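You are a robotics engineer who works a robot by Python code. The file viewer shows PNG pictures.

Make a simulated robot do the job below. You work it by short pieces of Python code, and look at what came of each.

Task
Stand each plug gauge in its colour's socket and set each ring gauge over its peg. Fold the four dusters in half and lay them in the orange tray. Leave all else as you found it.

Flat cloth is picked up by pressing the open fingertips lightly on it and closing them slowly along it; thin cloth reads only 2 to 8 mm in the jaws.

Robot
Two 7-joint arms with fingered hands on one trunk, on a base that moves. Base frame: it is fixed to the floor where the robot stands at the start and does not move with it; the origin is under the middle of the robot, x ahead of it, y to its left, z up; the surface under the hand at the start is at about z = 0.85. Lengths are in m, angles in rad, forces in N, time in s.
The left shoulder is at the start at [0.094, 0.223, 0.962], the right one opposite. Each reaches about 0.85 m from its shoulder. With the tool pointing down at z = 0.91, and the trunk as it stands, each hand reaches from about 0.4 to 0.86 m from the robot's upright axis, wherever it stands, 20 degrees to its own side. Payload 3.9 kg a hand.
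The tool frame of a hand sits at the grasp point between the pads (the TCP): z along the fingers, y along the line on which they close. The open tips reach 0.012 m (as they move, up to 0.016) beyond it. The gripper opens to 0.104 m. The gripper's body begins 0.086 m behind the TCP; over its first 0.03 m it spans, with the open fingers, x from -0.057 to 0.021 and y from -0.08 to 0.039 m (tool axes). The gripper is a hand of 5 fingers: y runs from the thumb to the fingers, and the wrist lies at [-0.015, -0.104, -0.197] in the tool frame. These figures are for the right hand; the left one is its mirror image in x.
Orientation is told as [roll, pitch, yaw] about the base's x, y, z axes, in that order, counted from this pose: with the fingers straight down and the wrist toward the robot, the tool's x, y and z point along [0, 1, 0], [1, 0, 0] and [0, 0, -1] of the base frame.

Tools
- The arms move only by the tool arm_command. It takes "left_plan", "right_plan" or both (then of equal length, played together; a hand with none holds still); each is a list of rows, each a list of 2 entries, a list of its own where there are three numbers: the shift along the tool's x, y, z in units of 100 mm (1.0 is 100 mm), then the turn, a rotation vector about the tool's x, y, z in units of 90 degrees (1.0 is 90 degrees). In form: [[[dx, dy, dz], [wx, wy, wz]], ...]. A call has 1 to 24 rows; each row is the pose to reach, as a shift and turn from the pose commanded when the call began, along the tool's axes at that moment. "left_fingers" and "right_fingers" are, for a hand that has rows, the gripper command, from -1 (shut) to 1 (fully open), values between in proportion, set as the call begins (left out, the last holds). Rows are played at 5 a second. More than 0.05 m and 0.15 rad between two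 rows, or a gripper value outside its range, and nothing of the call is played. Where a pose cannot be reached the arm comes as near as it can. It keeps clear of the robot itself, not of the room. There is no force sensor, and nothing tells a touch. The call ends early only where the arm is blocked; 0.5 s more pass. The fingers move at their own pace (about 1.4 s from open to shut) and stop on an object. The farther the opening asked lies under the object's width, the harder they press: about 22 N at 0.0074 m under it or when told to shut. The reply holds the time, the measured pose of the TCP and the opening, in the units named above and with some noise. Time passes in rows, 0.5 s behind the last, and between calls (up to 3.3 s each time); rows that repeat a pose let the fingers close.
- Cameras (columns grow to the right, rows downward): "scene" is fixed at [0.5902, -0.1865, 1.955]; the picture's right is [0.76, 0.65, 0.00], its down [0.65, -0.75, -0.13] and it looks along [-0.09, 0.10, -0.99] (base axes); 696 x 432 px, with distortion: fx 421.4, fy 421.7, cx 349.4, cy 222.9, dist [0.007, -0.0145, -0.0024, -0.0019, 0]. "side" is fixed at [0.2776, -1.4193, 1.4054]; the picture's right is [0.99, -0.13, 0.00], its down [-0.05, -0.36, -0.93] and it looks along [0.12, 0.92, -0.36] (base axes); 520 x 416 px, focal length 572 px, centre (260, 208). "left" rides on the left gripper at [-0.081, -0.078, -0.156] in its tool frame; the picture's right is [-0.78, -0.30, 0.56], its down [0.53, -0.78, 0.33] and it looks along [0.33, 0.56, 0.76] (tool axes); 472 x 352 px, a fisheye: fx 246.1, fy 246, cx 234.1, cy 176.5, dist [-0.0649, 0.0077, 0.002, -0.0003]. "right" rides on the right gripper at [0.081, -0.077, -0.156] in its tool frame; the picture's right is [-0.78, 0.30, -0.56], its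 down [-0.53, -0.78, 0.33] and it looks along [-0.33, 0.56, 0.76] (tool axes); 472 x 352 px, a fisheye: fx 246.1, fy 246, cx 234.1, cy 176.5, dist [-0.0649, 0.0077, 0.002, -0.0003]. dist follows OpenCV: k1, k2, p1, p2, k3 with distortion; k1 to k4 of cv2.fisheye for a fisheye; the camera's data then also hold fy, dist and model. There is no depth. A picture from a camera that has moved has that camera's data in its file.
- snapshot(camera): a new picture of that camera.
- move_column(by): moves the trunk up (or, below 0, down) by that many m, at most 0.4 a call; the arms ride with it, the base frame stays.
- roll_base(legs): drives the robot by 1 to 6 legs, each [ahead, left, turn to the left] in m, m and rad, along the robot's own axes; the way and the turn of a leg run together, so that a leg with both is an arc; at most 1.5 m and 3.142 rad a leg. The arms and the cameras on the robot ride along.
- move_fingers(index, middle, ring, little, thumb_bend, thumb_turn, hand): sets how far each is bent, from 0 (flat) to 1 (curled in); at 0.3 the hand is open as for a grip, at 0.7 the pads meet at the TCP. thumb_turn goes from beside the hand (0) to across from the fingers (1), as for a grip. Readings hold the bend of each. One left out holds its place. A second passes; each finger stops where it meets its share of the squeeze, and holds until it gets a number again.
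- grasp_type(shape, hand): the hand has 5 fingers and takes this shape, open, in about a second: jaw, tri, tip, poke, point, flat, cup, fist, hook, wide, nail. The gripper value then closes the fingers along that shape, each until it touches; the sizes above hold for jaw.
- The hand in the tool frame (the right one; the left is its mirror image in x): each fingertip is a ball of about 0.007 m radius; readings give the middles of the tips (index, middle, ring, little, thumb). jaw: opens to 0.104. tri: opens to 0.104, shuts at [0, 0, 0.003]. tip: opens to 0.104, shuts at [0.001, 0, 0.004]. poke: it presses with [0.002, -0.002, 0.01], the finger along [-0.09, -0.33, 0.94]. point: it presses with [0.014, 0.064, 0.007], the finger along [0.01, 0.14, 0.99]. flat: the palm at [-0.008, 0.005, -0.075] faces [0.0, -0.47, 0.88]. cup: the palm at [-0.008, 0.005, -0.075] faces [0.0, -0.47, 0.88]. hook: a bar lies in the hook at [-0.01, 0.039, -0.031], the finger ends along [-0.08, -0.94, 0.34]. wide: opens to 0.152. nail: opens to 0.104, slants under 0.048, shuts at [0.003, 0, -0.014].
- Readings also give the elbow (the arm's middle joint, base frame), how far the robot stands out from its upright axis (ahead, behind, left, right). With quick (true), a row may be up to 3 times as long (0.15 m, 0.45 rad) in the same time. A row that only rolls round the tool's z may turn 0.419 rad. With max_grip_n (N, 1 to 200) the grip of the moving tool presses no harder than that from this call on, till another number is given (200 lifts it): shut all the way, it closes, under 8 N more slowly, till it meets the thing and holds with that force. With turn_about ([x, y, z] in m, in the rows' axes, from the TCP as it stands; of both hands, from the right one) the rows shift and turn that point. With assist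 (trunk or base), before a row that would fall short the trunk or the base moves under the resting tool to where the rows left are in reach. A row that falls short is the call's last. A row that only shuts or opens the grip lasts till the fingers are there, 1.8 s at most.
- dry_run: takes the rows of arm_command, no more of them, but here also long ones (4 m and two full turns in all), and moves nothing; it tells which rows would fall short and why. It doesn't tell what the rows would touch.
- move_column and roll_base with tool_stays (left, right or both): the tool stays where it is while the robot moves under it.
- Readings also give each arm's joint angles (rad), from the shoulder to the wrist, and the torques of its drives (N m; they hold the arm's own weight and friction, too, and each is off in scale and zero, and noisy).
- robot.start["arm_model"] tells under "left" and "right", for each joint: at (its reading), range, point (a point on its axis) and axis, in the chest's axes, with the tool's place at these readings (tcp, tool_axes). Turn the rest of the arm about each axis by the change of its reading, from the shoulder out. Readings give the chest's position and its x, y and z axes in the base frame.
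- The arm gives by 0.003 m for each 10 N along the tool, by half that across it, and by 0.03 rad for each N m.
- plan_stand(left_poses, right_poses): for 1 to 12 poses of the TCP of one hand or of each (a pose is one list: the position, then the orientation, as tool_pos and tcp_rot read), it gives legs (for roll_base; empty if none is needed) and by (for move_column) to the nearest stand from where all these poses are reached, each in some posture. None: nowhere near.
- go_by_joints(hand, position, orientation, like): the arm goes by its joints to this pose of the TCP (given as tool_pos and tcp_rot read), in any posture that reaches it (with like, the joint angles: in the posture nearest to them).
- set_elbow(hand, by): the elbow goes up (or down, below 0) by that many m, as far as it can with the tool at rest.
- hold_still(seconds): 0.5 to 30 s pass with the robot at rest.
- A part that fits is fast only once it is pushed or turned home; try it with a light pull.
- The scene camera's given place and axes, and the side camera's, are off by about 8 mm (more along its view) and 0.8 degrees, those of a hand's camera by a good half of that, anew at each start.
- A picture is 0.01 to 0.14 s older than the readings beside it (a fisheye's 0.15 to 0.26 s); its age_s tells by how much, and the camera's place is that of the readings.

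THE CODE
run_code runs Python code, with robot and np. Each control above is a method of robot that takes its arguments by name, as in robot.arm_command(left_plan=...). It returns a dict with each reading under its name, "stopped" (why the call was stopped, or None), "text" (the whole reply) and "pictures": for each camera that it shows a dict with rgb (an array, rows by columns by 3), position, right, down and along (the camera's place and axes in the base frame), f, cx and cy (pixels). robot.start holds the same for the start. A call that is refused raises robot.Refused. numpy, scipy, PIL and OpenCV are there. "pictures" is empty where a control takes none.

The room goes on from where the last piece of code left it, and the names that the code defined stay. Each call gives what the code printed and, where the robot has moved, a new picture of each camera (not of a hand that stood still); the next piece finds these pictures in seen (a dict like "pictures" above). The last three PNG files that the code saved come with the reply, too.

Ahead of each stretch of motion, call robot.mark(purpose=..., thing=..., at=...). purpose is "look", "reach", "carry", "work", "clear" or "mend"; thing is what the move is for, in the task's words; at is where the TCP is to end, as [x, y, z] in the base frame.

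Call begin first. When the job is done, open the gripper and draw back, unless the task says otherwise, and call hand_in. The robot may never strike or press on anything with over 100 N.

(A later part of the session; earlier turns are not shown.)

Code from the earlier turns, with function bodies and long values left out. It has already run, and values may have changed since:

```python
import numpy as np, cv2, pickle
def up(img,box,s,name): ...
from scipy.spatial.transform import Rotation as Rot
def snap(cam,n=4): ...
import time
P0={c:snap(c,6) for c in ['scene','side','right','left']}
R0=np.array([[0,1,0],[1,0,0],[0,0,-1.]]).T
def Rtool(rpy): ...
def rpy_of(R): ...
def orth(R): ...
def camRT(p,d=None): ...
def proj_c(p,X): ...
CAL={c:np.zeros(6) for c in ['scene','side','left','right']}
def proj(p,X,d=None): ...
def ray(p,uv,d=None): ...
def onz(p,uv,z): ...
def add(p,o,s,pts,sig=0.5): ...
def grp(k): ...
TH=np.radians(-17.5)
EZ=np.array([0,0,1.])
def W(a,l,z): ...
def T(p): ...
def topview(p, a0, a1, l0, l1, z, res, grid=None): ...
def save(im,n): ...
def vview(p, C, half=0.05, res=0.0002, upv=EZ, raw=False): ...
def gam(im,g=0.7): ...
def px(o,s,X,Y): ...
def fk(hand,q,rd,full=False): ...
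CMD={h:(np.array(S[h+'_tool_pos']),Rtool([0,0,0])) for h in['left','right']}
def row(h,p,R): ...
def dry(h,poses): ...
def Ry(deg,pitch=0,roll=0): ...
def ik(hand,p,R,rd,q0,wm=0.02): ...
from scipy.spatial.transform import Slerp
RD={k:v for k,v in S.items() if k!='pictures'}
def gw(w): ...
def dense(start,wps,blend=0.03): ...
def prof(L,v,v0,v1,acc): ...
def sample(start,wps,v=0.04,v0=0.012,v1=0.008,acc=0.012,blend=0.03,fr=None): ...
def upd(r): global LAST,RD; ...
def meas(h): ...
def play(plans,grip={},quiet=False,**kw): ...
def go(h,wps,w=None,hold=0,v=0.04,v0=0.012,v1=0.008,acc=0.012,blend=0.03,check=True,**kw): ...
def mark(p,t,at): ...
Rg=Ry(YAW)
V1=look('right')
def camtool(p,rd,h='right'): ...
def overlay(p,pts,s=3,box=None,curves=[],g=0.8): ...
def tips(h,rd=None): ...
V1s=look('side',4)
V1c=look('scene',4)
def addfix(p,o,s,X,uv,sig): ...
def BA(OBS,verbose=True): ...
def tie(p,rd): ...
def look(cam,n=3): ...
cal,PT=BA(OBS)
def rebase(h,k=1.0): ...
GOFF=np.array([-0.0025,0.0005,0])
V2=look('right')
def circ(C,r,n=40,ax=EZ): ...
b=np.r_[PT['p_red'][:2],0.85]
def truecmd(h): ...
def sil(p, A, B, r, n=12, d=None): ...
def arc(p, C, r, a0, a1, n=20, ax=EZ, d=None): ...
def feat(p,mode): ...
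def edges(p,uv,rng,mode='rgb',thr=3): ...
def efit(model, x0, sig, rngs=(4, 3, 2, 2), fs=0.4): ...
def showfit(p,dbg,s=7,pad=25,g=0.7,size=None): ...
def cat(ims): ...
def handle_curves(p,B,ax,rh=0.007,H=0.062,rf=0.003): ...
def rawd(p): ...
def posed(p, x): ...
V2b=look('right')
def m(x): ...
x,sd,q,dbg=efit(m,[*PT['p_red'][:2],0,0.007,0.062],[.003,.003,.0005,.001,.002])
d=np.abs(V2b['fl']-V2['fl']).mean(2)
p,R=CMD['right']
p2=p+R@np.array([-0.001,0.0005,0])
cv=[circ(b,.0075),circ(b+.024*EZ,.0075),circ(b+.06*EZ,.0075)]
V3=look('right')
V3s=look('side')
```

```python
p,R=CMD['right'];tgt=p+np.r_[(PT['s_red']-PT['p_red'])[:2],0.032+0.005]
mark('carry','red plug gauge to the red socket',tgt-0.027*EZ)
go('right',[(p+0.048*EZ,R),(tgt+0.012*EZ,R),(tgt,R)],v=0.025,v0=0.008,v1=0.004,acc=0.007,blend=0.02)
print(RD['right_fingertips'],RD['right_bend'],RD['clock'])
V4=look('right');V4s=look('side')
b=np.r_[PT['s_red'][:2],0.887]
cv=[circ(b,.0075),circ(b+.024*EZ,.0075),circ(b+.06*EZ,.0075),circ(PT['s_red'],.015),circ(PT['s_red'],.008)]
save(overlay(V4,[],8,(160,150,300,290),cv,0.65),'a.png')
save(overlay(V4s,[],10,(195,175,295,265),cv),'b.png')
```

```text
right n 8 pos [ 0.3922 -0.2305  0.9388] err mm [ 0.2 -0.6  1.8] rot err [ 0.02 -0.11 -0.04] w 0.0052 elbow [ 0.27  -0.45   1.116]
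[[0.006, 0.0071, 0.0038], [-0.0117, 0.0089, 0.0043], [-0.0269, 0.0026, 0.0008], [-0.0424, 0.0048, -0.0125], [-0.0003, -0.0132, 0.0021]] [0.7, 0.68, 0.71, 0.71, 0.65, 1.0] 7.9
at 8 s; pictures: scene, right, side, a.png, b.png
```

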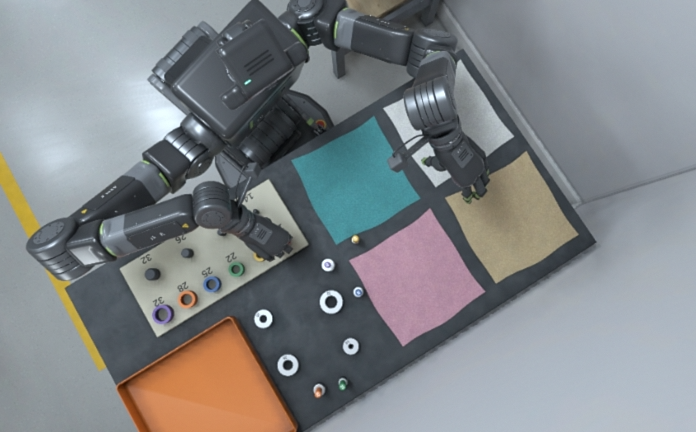

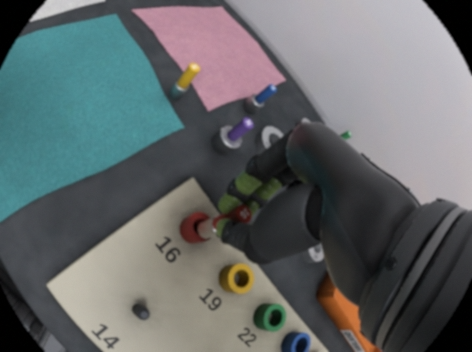

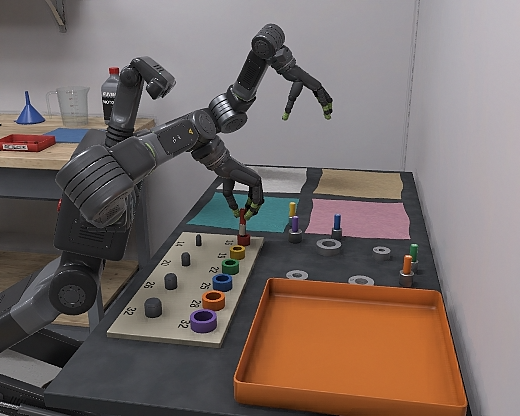

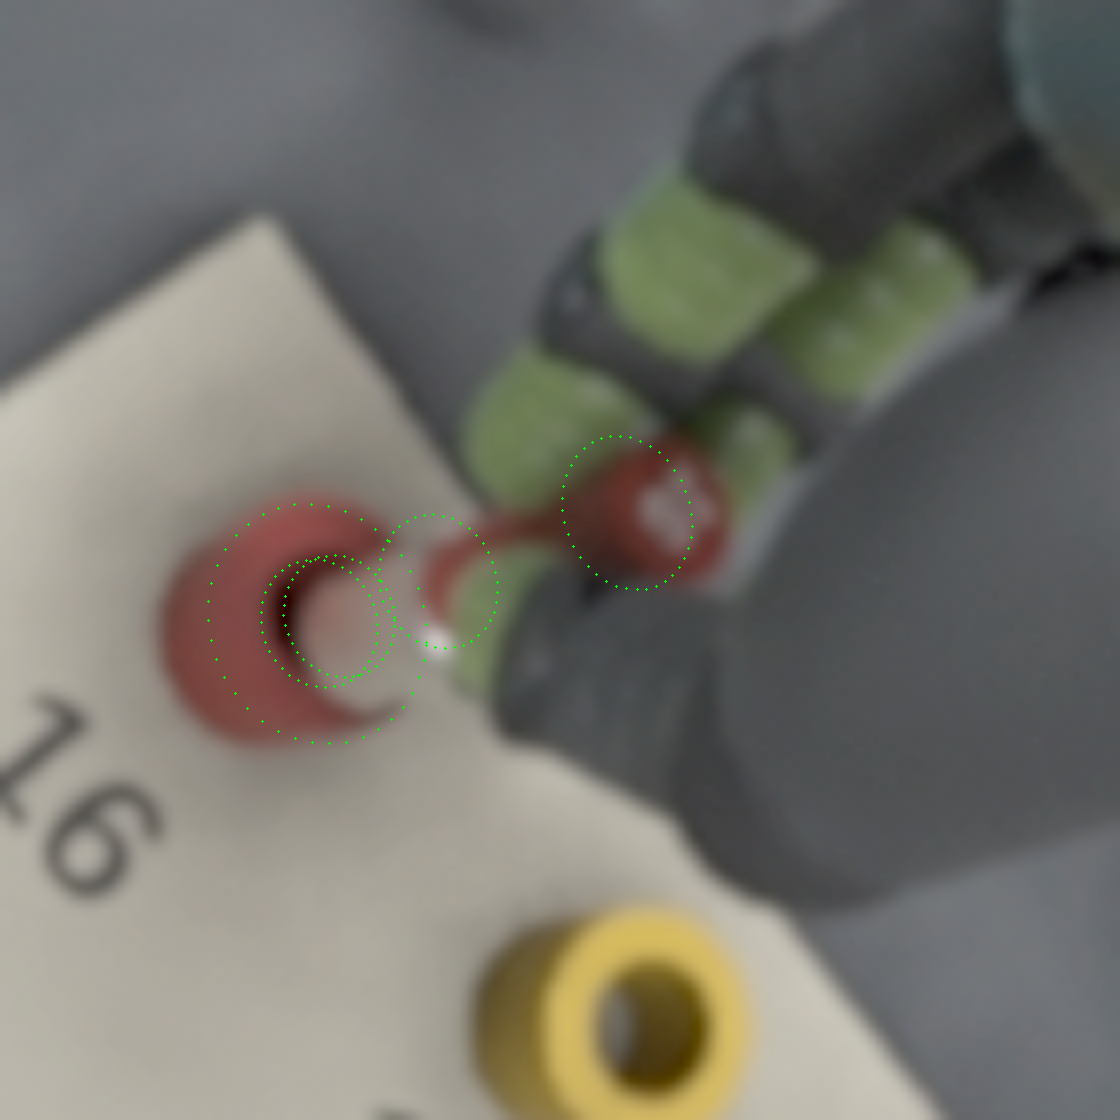

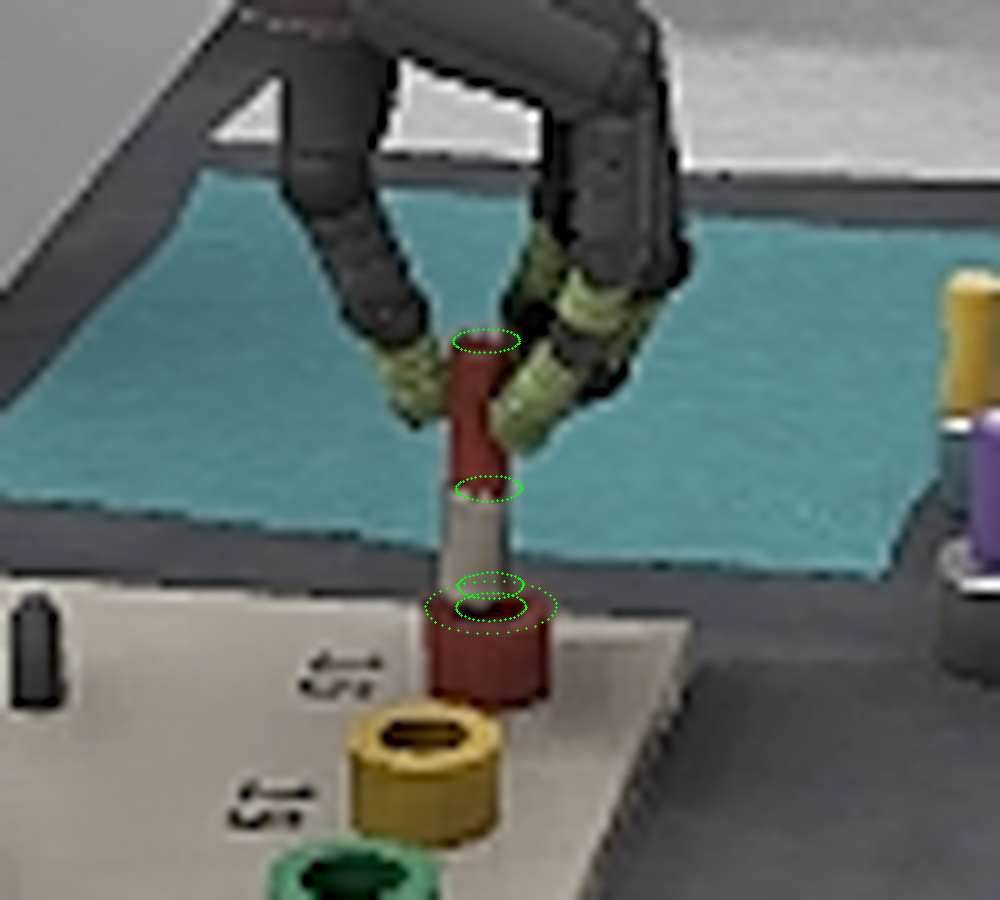

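```python
COL=['red','yellow','green','blue','orange','purple'];DIA=dict(zip(COL,[16,19,22,25,28,32]))
def mkocc(poly):
    o=np.zeros((352,472),np.uint8);cv2.fillPoly(o,[np.array(poly,np.int32)],1)
    yy,xx=np.mgrid[:352,:472];return (o>0)|(np.hypot(xx-234,yy-176)>245)
OCC_CL=mkocc([(215,200),(228,178),(245,155),(262,140),(295,118),(320,118),(365,150),(420,196),(472,196),(472,352),(362,352),(355,308),(326,285),(316,246),(264,268),(244,266),(232,250),(213,243),(212,218)])
OCC_MID=mkocc([(223,178),(240,150),(260,133),(295,118),(320,118),(365,150),(420,196),(472,196),(472,352),(362,352),(355,308),(326,285),(316,252),(268,281),(243,278),(208,268),(203,238),(245,236),(255,210),(238,202)])
OCC_OP=mkocc([(233,155),(260,133),(295,118),(320,118),(365,150),(420,196),(472,196),(472,352),(362,352),(355,308),(326,285),(316,252),(268,281),(215,300),(192,300),(190,275),(243,240),(255,210),(275,192),(245,178)])
P0['right']['occ']=OCC_OP;V1['occ']=OCC_MID;V2['occ']=OCC_MID;V4['occ']=OCC_CL
def tilt_of(p,C):
    t=camRT(p,CAL[p['name']])[1];v=t-C;return np.degrees(np.arctan2(np.hypot(*v[:2]),v[2]))
def sock_curves(p,C,ro,ri,zb,near=True,p0=None):
    q=p0 or p
    c=[(arc(q,C,ro,100,260,12),'rgb'),(arc(q,C,ri,0,340,16),'rgb')]
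    if near: c+=[(arc(q,np.r_[C[:2],zb],ro,-65,65,10),'rgb')]
    if p['name']=='side': c=[(c_,'rgb') for c_ in sil(q,np.r_[C[:2],zb+.003],C-.003*EZ,ro,6)]+c[2:]+c[:1]
    return c
def line(A,B,n=25): return A+np.linspace(.04,.96,n)[:,None]*(B-A)
VIEWS=[(P0['right'],['red','yellow','green','orange'],['f','l']),(V1,['red','yellow'],['l']),(V2,['red','yellow'],['l']),(V4,['yellow','green'],['l','n']),(V1c,COL,['f','r']),(V1s,COL,['f','n','r'])]
def unp(x):
    s={c:np.r_[x[2*i:2*i+2],x[12]] for i,c in enumerate(COL)}
    return s,x[13],x[14],x[15],x[16:21]
def bcorn(bp,zb):
    c=np.r_[bp[:2],zb];ea=np.array([np.cos(bp[2]),np.sin(bp[2]),0]);el=np.array([-ea[1],ea[0],0])
    return dict(fl=c+ea*bp[3]+el*bp[4],fr=c+ea*bp[3]-el*bp[4],nl=c-ea*bp[3]+el*bp[4],nr=c-ea*bp[3]-el*bp[4])
ED=dict(f=('fl','fr'),l=('fl','nl'),n=('nl','nr'),r=('nr','fr'))
def shifted(p,x):
    if 'tcp' in p: return posed(p,x)
    q=dict(p);R,t=camRT(p);Rd=Rot.from_rotvec(x[3:6]).as_matrix();C=np.array([.3,-.38,.87])
    q['position']=C+x[:3]+Rd@(p['position']-C)
    for k in('right','down','along'):q[k]=Rd@p[k]
    return q
def model(x):
    s,zb,dro,dri,bp=unp(x);bc=bcorn(bp,zb);out=[]
    for i,(p,cs,es) in enumerate(VIEWS):
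        q=shifted(p,x[21+6*i:27+6*i]);cur=[]
        for c in cs: cur+=sock_curves(q,s[c],DIA[c]/2000+dro,DIA[c]/2000+dri,zb,near=p['name']!='scene' and tilt_of(p,PT['s_'+c])>14)
        for e in es: cur.append((line(bc[ED[e][0]],bc[ED[e][1]]),'rgb'))
        uv=proj(q,np.vstack([c[0] for c in cur]));k=0
        for c in cur: out.append((p,uv[k:k+len(c[0])],c[1]));k+=len(c[0])
    return out
bc0=np.mean([PT['b_'+k] for k in('fl','fr','nl','nr')],0)
x0=np.r_[np.concatenate([PT['s_'+c][:2] for c in COL]),0.882,0.860,0.007,0.0003,bc0[:2],TH,0.1,0.22,np.zeros(6*len(VIEWS))]
sg=np.r_[[.002]*12,.001,.0005,.001,.001,.002,.002,.01,.002,.002,np.tile([.0012]*3+[.003]*3,len(VIEWS))]
t=time.time();x,sd,q,dbg=efit(model,x0,sg,rngs=(3,2,2));print(time.time()-t,q)
print(x[12:21],sd[12:21]);print(x[21:].reshape(-1,6)*1000)
s,zb,dro,dri,bp=unp(x)
for c in COL:print(c,s[c],T(s[c]))
XB=x
save(cat([showfit(V4,dbg,4,10),showfit(P0['right'],dbg,3,10)]),'a.png');save(cat([showfit(V1s,dbg,5,10),showfit(V1c,dbg,4,10)]),'b.png')
```

```text
20.199314832687378 (846, 0.11)
[ 0.8811  0.8609  0.0067 -0.0001  0.2826 -0.3813 -0.3017  0.1     0.221 ] [0.0004 0.0004 0.0001 0.     0.0004 0.0005 0.0013 0.0002 0.0003]
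[[ 0.1637 -0.1678 -1.6656  3.0576 -1.3733  1.1332]
 [-0.1958  0.7496  0.6056 -0.6241 -0.7605 -2.0498]
 [-2.2221  0.6812 -1.3084  0.8144 -1.0459 -1.1507]
 [-0.7491  0.0116 -1.0631 -0.4386 -0.6829 -4.1059]
 [ 1.2349  0.6349  0.2036 -2.9954  1.6493  0.6243]
 [ 0.8489  0.4126 -0.6082 -0.2522  2.582   0.2091]]
red [ 0.3924 -0.2314  0.8811] [ 0.4438 -0.1027  0.8811]
yellow [ 0.3715 -0.2987  0.8811] [ 0.4441 -0.1732  0.8811]
green [ 0.3505 -0.3659  0.8811] [ 0.4443 -0.2435  0.8811]
blue [ 0.3296 -0.4327  0.8811] [ 0.4445 -0.3135  0.8811]
orange [ 0.3086 -0.5     0.8811] [ 0.4447 -0.3841  0.8811]
purple [ 0.2879 -0.5665  0.8811] [ 0.4449 -0.4537  0.8811]
at 8 s; pictures: a.png, b.png
```

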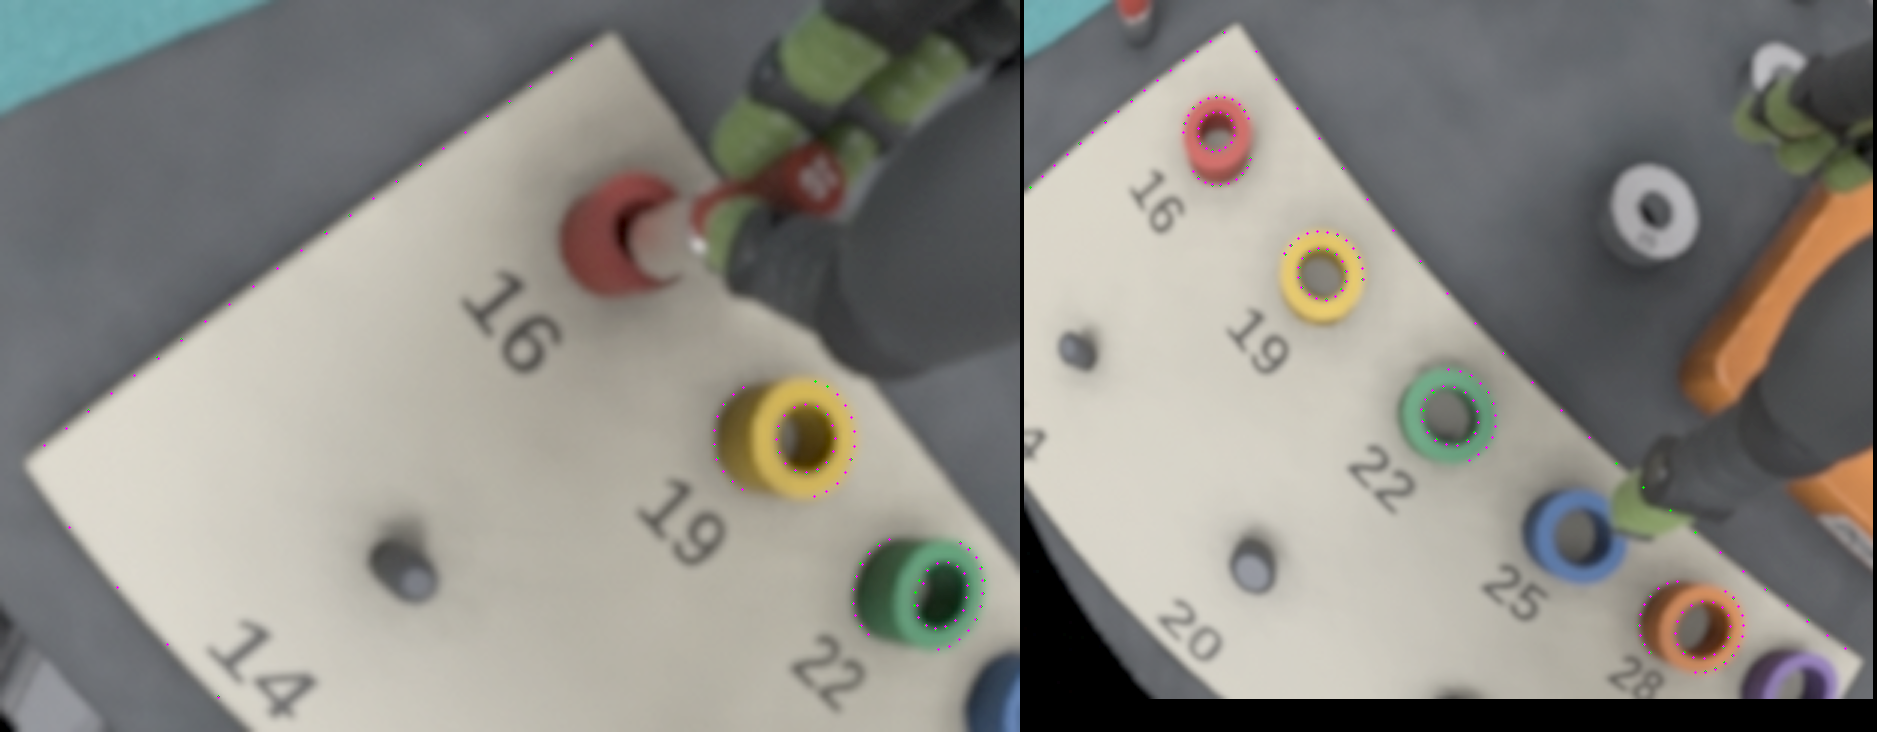

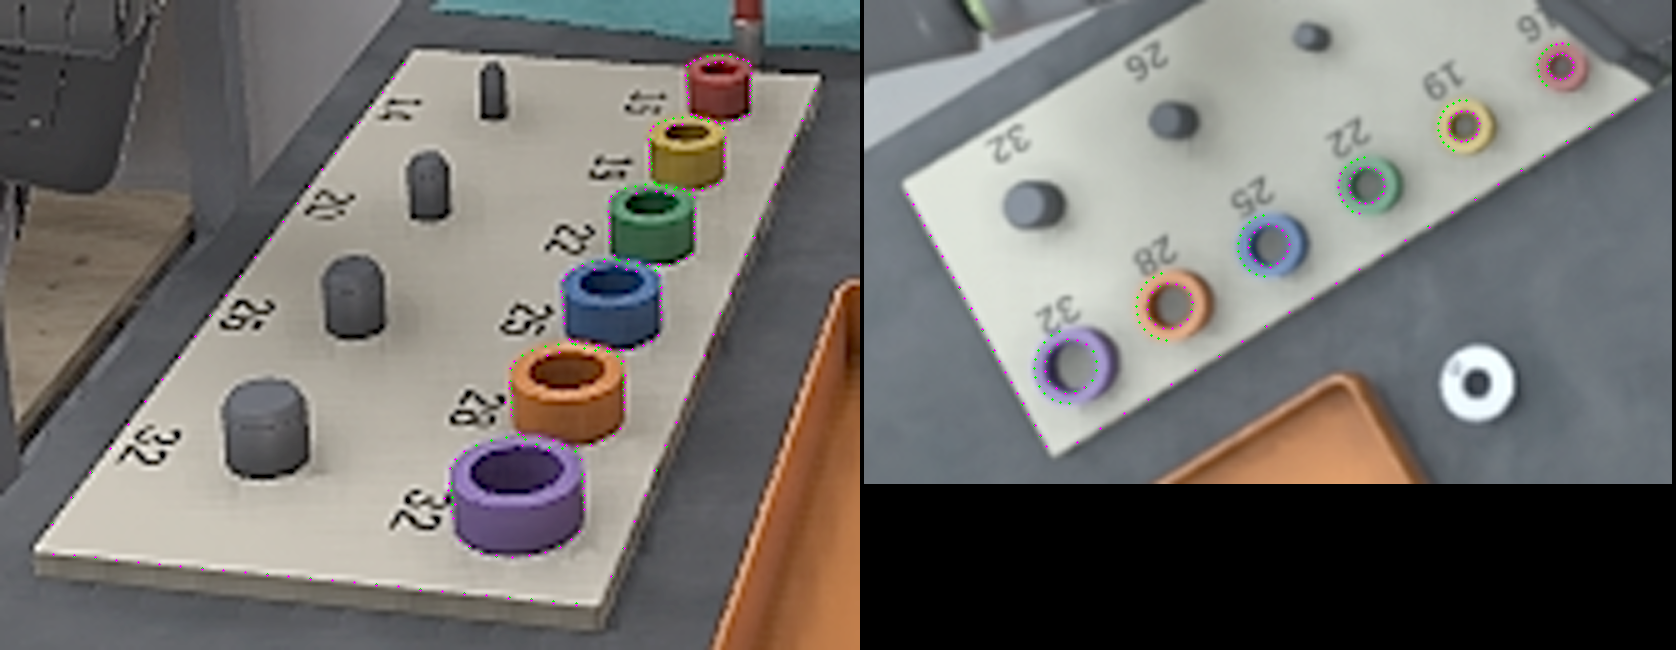

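```python
SK,ZB,DRO,DRI,BP=unp(XB);BC=bcorn(BP,ZB)
XSC=XB[21+24:27+24];XSD=XB[21+30:27+30]
def fixed(p): return shifted(p,XSD if p['name']=='side' else XSC)
def locate(p,socks,es,extra=None,show=False):
    def model(x):
        q=posed(p,x);cur=[]
        for c in socks:
            if c.endswith('*'): c=c[:-1];cur+=[(arc(q,np.r_[SK[c][:2],ZB],DIA[c]/2000+DRO,-80,80,14),'rgb')]
            else: cur+=sock_curves(q,SK[c],DIA[c]/2000+DRO,DIA[c]/2000+DRI,ZB,near=tilt_of(p,SK[c])>14)
        for e in es: cur.append((line(BC[ED[e][0]],BC[ED[e][1]],40),'rgb'))
        if extra: cur+=extra(q)
        return [(p,proj(q,c[0]),c[1]) for c in cur]
    x,sd,q,dbg=efit(model,np.zeros(6),[.0015]*3+[.003]*3,rngs=(4,3,2))
    print('hand pose off by',(x*1000).round(1),q)
    return posed(p,x),dbg
def axof(t): 
    a=np.array([t[0],t[1],1.]);return a/np.linalg.norm(a)
def rimarc(p,C,r,rf,a0,a1,n,ax):
    # outline of a rounded rim: C is the centre of the fillet's circle
    t=camRT(p,CAL[p['name']])[1];v=t-C;v/=np.linalg.norm(v)
    a=arc(p,C,r-rf,a0,a1,n,ax);rad=(a-C)/(r-rf);k=-(rad@v)/(ax@v);nn=rad+k[:,None]*ax;nn/=np.linalg.norm(nn,axis=1)[:,None]
    return a+rf*nn
def plugfit(qh,qs,col,B0,t0=(0,0),zs=0.001,top=True,rngs=(4,3,2,1.5),lo=0.003):
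    qh2={k:v for k,v in qh.items() if k!='occ'}
    def model(x):
        B=x[:3];ax=axof(x[3:5]);rb=DIA[col]/2000+x[5];rh=0.0075+x[6];o=[]
        o+=[(qh2,proj(qh,rimarc(qh,B+.002*ax,rb,.002,-80,80,20,ax)),'rgb')]
        o+=[(qh2,proj(qh,c),'rgb') for c in sil(qh,B+.003*ax,B+.013*ax,rb,5)]
        if top: o+=[(qh2,proj(qh,rimarc(qh,B+.0585*ax,rh,.003,95,250,16,ax)),'chroma')]
        if qs is not None:
            o+=[(qs,proj(qs,c),'rgb') for c in sil(qs,B+lo*ax,B+.021*ax,rb,9)]
            o+=[(qs,proj(qs,c),'chroma') for c in sil(qs,B+.028*ax,B+.036*ax,rh,4)+sil(qs,B+.053*ax,B+.058*ax,rh,3)]
        return o
    x,sd,q,dbg=efit(model,np.r_[B0,t0,0,0],[.003,.003,zs,.08,.08,.0004,.0003],rngs=rngs)
    return x,sd,q,dbg,qh2
Q4,dbg4=locate(V4,['red*','yellow','green'],['l','n'])
Qs=fixed(V4s)
x,sd,q,dbg,qh2=plugfit(Q4,Qs,'red',np.r_[SK['red'][:2]+[-.003,0],0.887],(0.05,0))
print(x,sd,q);print('off mm',(x[:3]-SK['red'])*1000,'tilt deg',np.degrees(x[3:5]))
save(cat([showfit(qh2,dbg,9,15),showfit(Qs,dbg,12,12)]),'a.png')
```

```text
hand pose off by [-0.8  0.2 -1.2 -1.9 -0.2 -3.9] (133, 0.1)
[ 0.3881 -0.2334  0.889   0.0899 -0.0126 -0.0001 -0.0001] [0.0002 0.0002 0.0004 0.0055 0.0052 0.0001 0.0002] (75, 0.15)
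off mm [-4.3259 -1.977   7.9144] tilt deg [ 5.1507 -0.7209]
at 8 s; pictures: a.png
```

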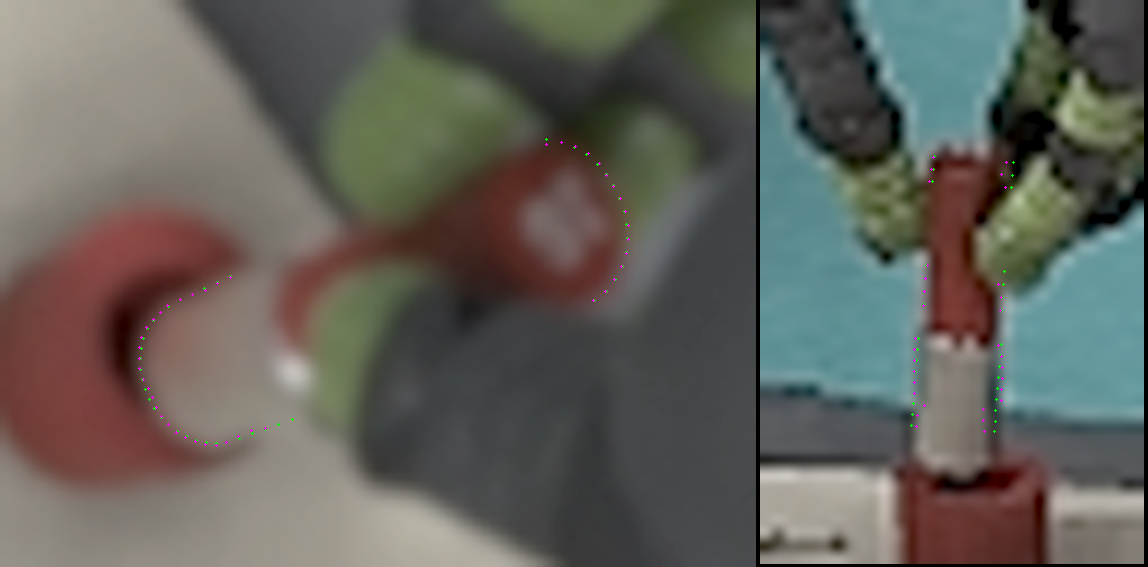

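```python
def align(B,ax,target,h='right',kt=1.0):
    # new commanded pose that takes foot B (axis ax) to target, upright
    p,R=CMD[h];rv=np.cross(ax,EZ);Rd=Rot.from_rotvec(kt*rv/np.linalg.norm(rv)*np.arcsin(np.linalg.norm(rv))).as_matrix()
    return lambda pt:(target+Rd@(pt-B)+(p-pt),Rd@R)
B=x[:3].copy();B[2]=0.8875
p2,R2=align(B,axof(x[3:5]),np.r_[SK['red'][:2],0.8845])(Q4['tcp'][0])
go('right',[(p2,R2)],v=0.012,v0=0.008,v1=0.004,acc=0.006)
V5=look('right');V5['occ']=OCC_CL;V5s=fixed(look('side'))
Q5,_=locate(V5,['red*','yellow','green'],['l','n'])
x,sd,q,dbg,qh2=plugfit(Q5,V5s,'red',np.r_[SK['red'][:2],0.886],(0,0))
print(x,q);print('off mm',(x[:3]-SK['red'])*1000,'tilt deg',np.degrees(x[3:5]))
save(cat([showfit(qh2,dbg,9,15),showfit(V5s,dbg,12,12)]),'a.png')
```

```text
right n 4 pos [ 0.3924 -0.2277  0.937 ] err mm [ 0.6 -0.4  2.9] rot err [-0.24  0.08 -0.18] w 0.0062 elbow [ 0.27  -0.456  1.11 ]
hand pose off by [-1.2  0.4 -2.1 -0.7 -1.  -3. ] (135, 0.09)
[ 0.3933 -0.2293  0.8864 -0.038  -0.0267  0.0001 -0.0001] (76, 0.14)
off mm [0.8841 2.0512 5.2666] tilt deg [-2.1788 -1.5303]
at 9 s; pictures: scene, right, side, a.png
```

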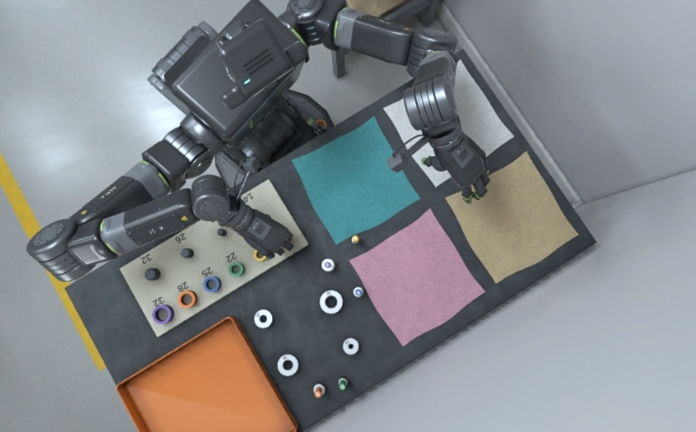

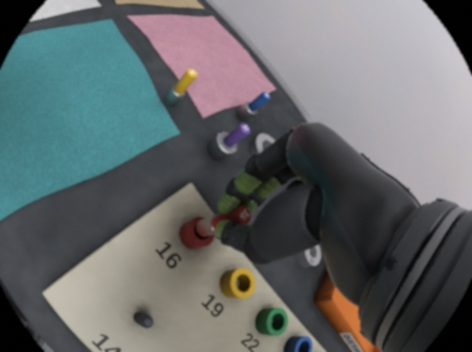

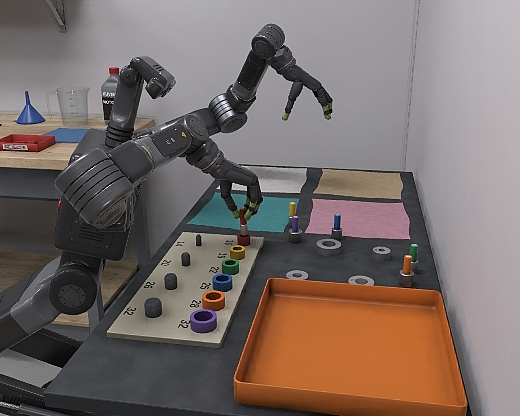

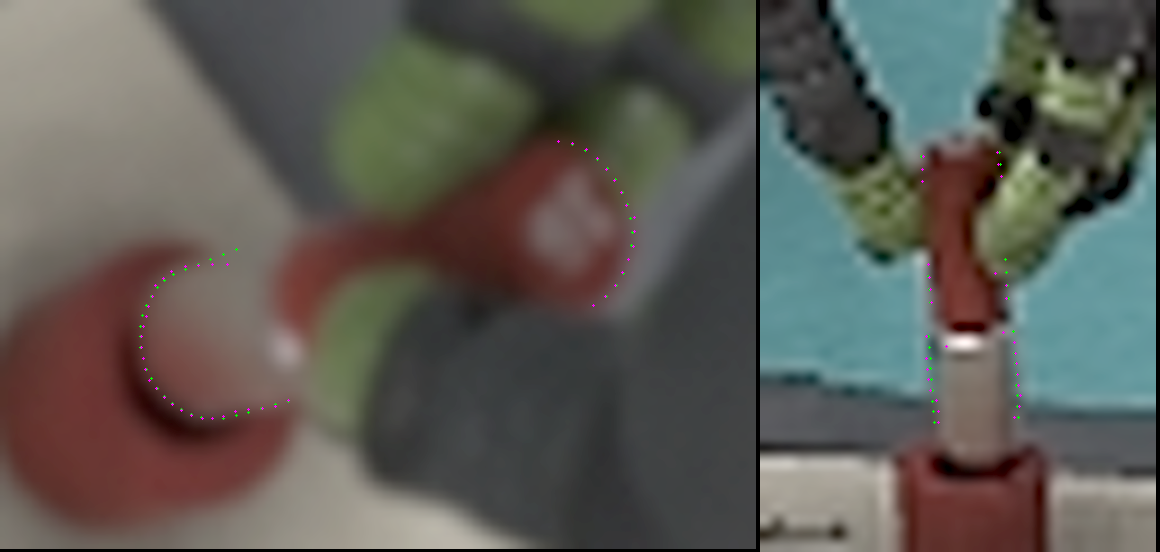

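```python
B=x[:3].copy();B[2]=0.885
p2,R2=align(B,axof(x[3:5]),np.r_[SK['red'][:2],0.884],kt=0.6)(Q5['tcp'][0])
p1,R1=CMD['right']
ps=[((p1+p2)/2,Slerp([0,1],Rot.from_matrix([R1,R2]))(0.5).as_matrix()),(p2,R2)]+[(p2-d*EZ,R2) for d in (0.001,0.003,0.006,0.009,0.012)]
play({'right':ps})
V6=look('right');V6['occ']=OCC_CL;V6s=fixed(look('side'))
Q6,_=locate(V6,['red*','yellow','green'],['l','n'])
b=np.r_[SK['red'][:2],0.872];cv=[circ(b+.024*EZ,.0078),circ(b+.06*EZ,.0075),circ(SK['red'],.015),circ(SK['red'],.008)]
save(cat([overlay(Q6,[],8,(175,185,265,265),cv,0.65),overlay(V6s,[],10,(215,190,275,255),cv)]),'a.png')
```

```text
right n 7 pos [ 0.3933 -0.2263  0.9241] err mm [1.2 2.3 3.1] rot err [-0.05 -0.17 -0.04] w 0.0062 elbow [ 0.274 -0.451  1.111]
hand pose off by [-1.2 -1.3 -1.1 -0.9 -1.1 -3.6] (133, 0.1)
at 11 s; pictures: scene, right, side, a.png
```

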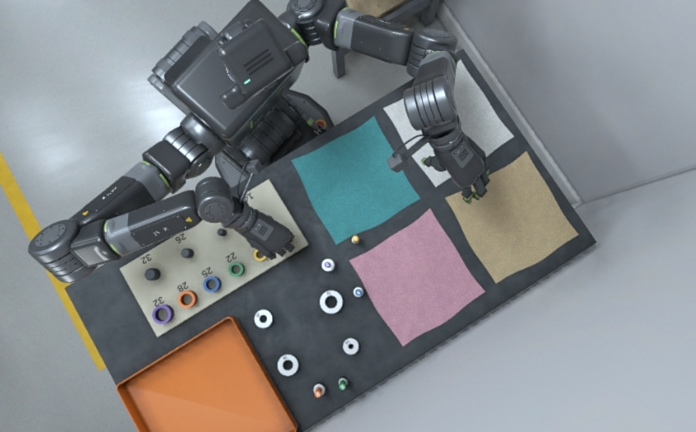

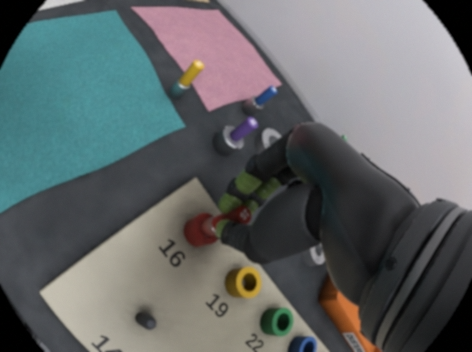

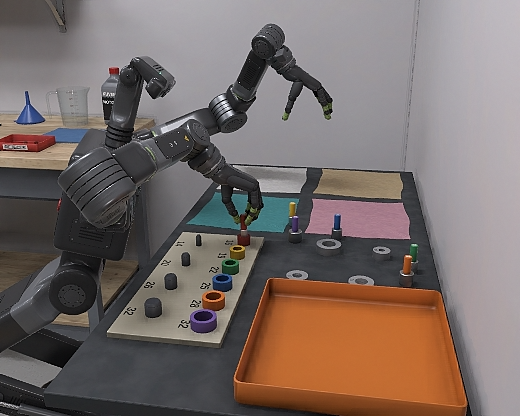

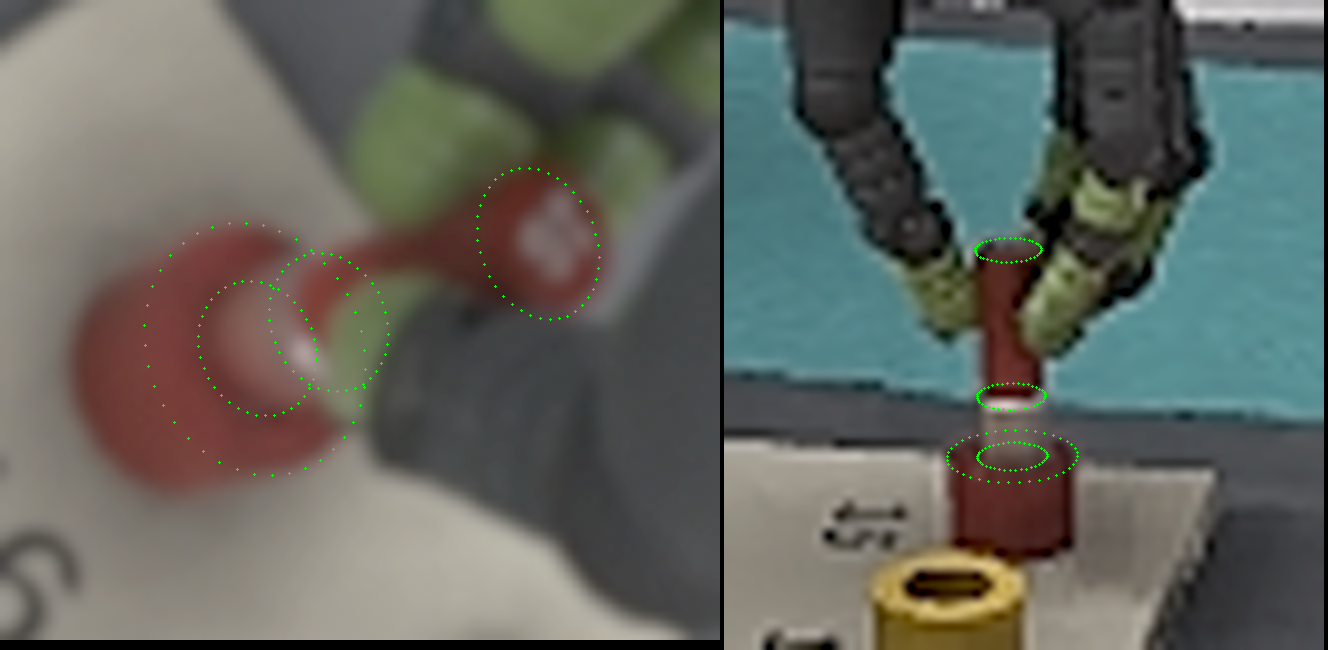

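```python
p,R=CMD['right']
play({'right':[(p-d*EZ,R) for d in (0.004,0.008,0.011,0.0128)]})
def leave_to(tgt,Rn,w=0.045,up=0.035,via=None,nh=2,thing='',**kw):
    p,R=CMD['right'];wps=[(p+up*EZ,R)]+(via or [])+[(tgt,Rn)]
    ps=[(p,R)]*nh+sample((p,R),wps,v=0.04,v0=0.008,v1=0.008,acc=0.01,blend=0.02)
    t=dry('right',ps)
    if 'every row is in reach' not in t: print(t[:400]);raise Exception('reach')
    return play({'right':ps},{'right':w},**kw)
tgt=PT['p_yellow']-Rg@GOFF;tgt[2]=0.94
mark('reach','yellow plug gauge',tgt)
leave_to(tgt,Rg,up=0.045,via=[(np.r_[tgt[:2]+[-.02,-.02],0.955],Rg)])
V7=look('right');V7['occ']=OCC_MID;V7s=fixed(look('side'))
b=np.r_[SK['red'][:2],0.860];cv=[circ(b+.024*EZ,.0078),circ(b+.06*EZ,.0075),circ(SK['red'],.015)]
save(cat([overlay(V7,[PT['p_yellow']],4,(120,130,340,352),cv,0.65),overlay(V7s,[],10,(215,190,275,255),cv)]),'a.png')
```

```text
right n 4 pos [ 0.3935 -0.2293  0.9141] err mm [ 1.4 -0.7  5.9] rot err [ 0.04  0.02 -0.15] w 0.0067 elbow [ 0.273 -0.458  1.107]
right n 11 pos [ 0.5267 -0.1118  0.9418] err mm [0.3 1.  1.8] rot err [-0.06  0.05  0.14] w 0.046 elbow [ 0.385 -0.302  1.168]
at 16 s; pictures: scene, right, side, a.png
```

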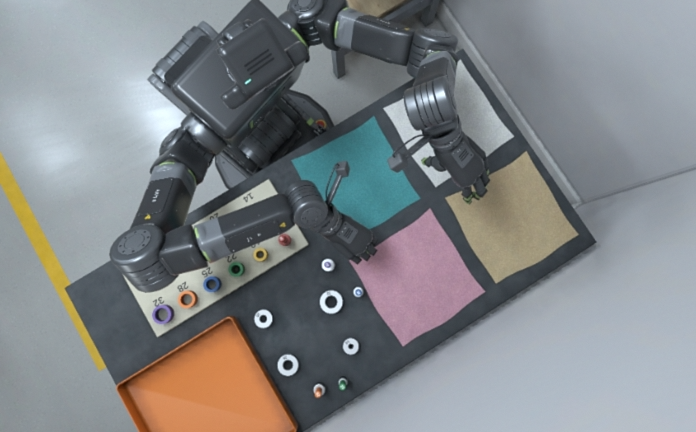

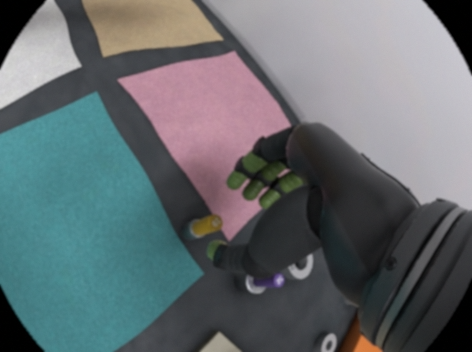

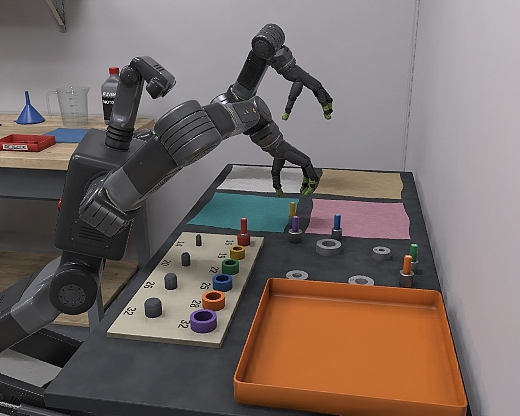

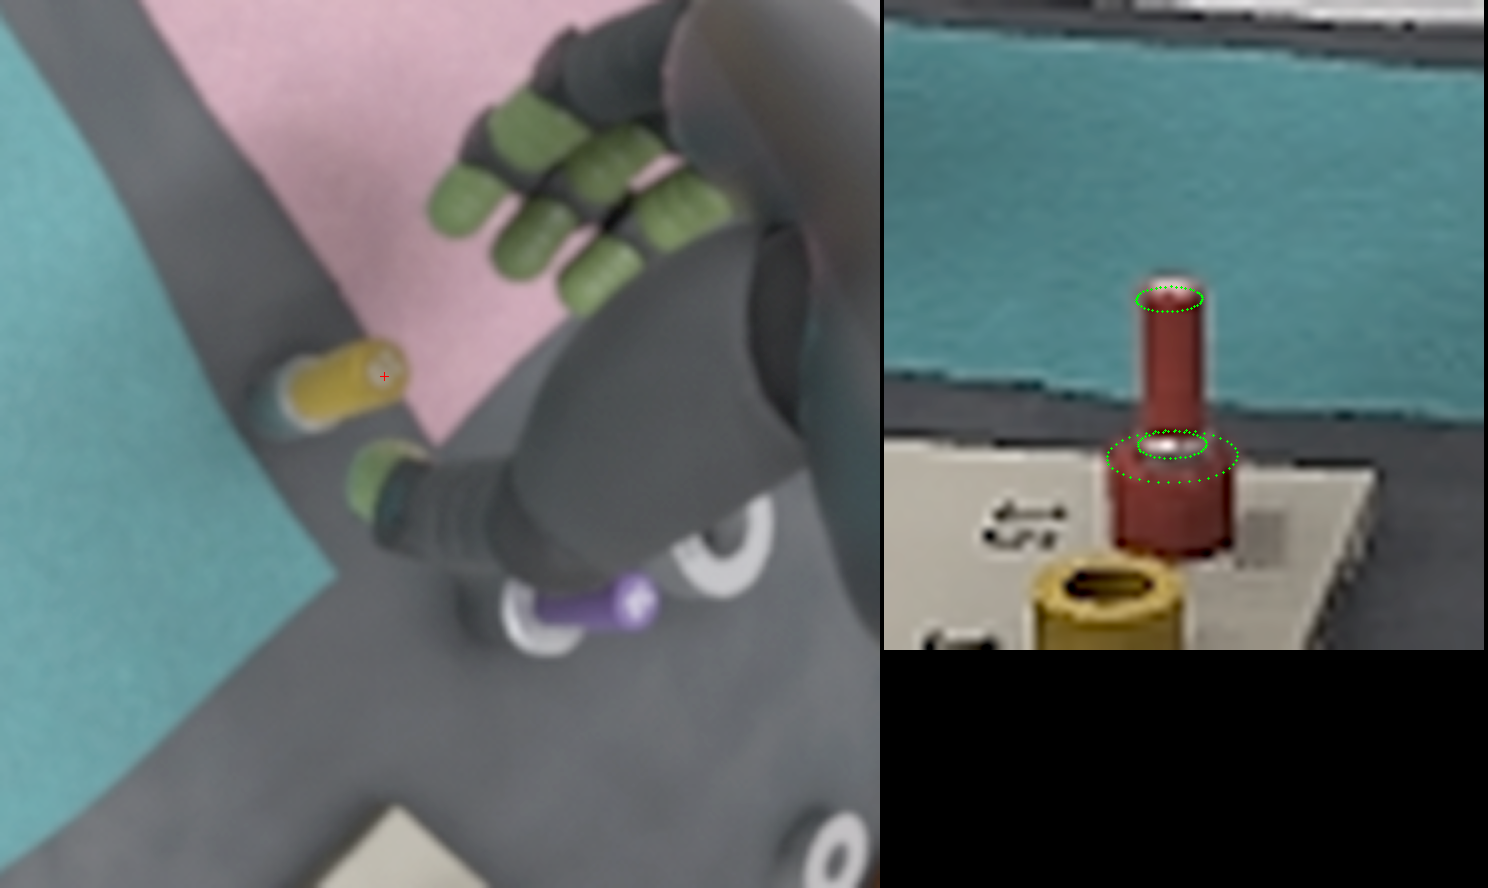

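```python
print(np.degrees(rpy_of(Q6['tcp'][1])),np.degrees(rpy_of(R2)))
def tiecmd(p,h='right'):
    # best guess of the true pose: between the commanded pose and the reading
    pp,Rt=p['tcp'];pc,Rc=CMD[h];d=0.6*(pc+[0,0,.001]-pp)+0.4*np.array([-.001,0,-.0013])
    return posed(p,np.r_[d,0.5*Rot.from_matrix(Rc@Rt.T).as_rotvec()+[-.001,-.001,-.003]])
def findplug(q,guess,qs=None):
    q={k:v for k,v in q.items() if k!='occ'}
    def m(x):
        B=np.r_[x[:2],0.8505+x[2]];o=[(q,proj(q,c),'chroma') for c in handle_curves(q,B,EZ,0.0076,0.0613)]
        if qs is not None: o+=[(qs,proj(qs,c),'chroma') for c in sil(qs,B+.028*EZ,B+.057*EZ,.0075,8)]
        return o
    x,sd,qq,dbg=efit(m,[*guess[:2],0],[.003,.003,.0007],rngs=(5,3,2));print('plug',x,qq,'from guess',(x[:2]-guess[:2])*1000)
    return x[:2],showfit(q,dbg,8,15)
Q7=tiecmd(V7)
xy,im=findplug(Q7,PT['p_yellow'],V7s);save(im,'a.png');print(Q7['tcp'][0]-CMD['right'][0])
def Rgr(yaw,pitch=-4): return Rot.from_euler('z',yaw,degrees=True).as_matrix()@Rot.from_euler('y',pitch,degrees=True).as_matrix()@R0
GOFF=np.array([-0.0036,0.0,0.003])
```

```text
[-2.2961 -3.778   7.8766] [-2.157  -3.5636  8.1164]
plug [ 0.5275 -0.1146  0.0009] (64, 0.24) from guess [0.2863 0.65  ]
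[-0.0003  0.0004  0.0008]
at 16 s; pictures: a.png
```

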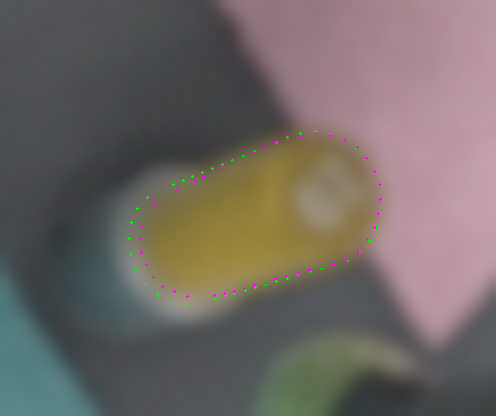

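```python
def shut(h='right',w=0.0,n=15):
    r=robot.arm_command(**{h+'_plan':[[[0,0,0],[0,0,0]]],h+'_fingers':gw(w)},max_grip_n=n);upd(r)
    print('shut: w',RD[h+'_gripper_width'],np.array(RD[h+'_fingertips'])[[0,1,4]].tolist(),'t',RD['clock'])
def grab_plug(xy,R,col,w=0.034):
    tgt=np.r_[xy,0.897]-R@GOFF
    mark('reach',col+' plug gauge',tgt)
    go('right',[(tgt+0.025*EZ,R),(tgt,R)],w=w,v=0.02,v0=0.01,v1=0.005,acc=0.006,blend=0.01)
    shut();return tgt
def carry_plug(xy,col,Rn=None,lift=0.05,via=None):
    p,R=CMD['right'];Rn=R if Rn is None else Rn
    off=R.T@(np.r_[xy,0.85]-p);tgt=np.r_[SK[col][:2],0.8865]-Rn@off
    mark('carry',col+' plug gauge to its socket',tgt-0.0265*EZ)
    go('right',[(p+lift*EZ,R)]+(via or [])+[(np.r_[tgt[:2],p[2]+lift],Rn),(tgt,Rn)],v=0.04,v0=0.008,v1=0.004,acc=0.008,blend=0.02)
    return tgt
def gauge(col,socks,es,z=0.8885,**kw):
    V=look('right');V['occ']=OCC_CL;Vs=fixed(look('side'))
    Q,dbg0=locate(tiecmd(V),socks,es)
    x,sd,q,dbg,qh2=plugfit(Q,Vs,col,np.r_[SK[col][:2],z],(0,0),**kw)
    print(x,q);print('off mm',((x[:3]-SK[col])*1000).round(2),'tilt deg',np.degrees(x[3:5]).round(1),'tcp-cmd',((Q['tcp'][0]-CMD['right'][0])*1000).round(1))
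    save(cat([showfit(qh2,dbg,8,18),showfit(Vs,dbg,11,14)]),'a.png')
    return x,Q,Vs
R=Rgr(8)
g=grab_plug(xy,R,'yellow')
hov=carry_plug(xy,'yellow',lift=0.08)
x,Q,Vs=gauge('yellow',['yellow*','green','red*'],['l','n'])
```

```text
right n 5 pos [ 0.5254 -0.1098  0.9039] err mm [-1.4  1.2  3.9] rot err [ 0.25 -0.15 -0.02] w 0.0321 elbow [ 0.399 -0.308  1.142]
shut: w 0.0075 [[0.0053, 0.0019, 0.0018], [-0.0108, 0.0125, 0.004], [0.0023, -0.0096, 0.002]] t 19.3
right n 13 pos [ 0.3706 -0.2957  0.9387] err mm [-0.2 -0.5  2.2] rot err [0.16 0.07 0.09] w 0.0034 elbow [ 0.272 -0.495  0.985]
hand pose off by [-0.5 -1.1 -0.4  1.1 -1.5 -0.4] (117, 0.09)
[ 0.3688 -0.3005  0.8865  0.043  -0.064   0.0001 -0.0002] (70, 0.21)
off mm [-2.75 -1.8   5.43] tilt deg [ 2.5 -3.7] tcp-cmd [-1.  -1.3  0.6]
at 22 s; pictures: scene, right, side, a.png
```

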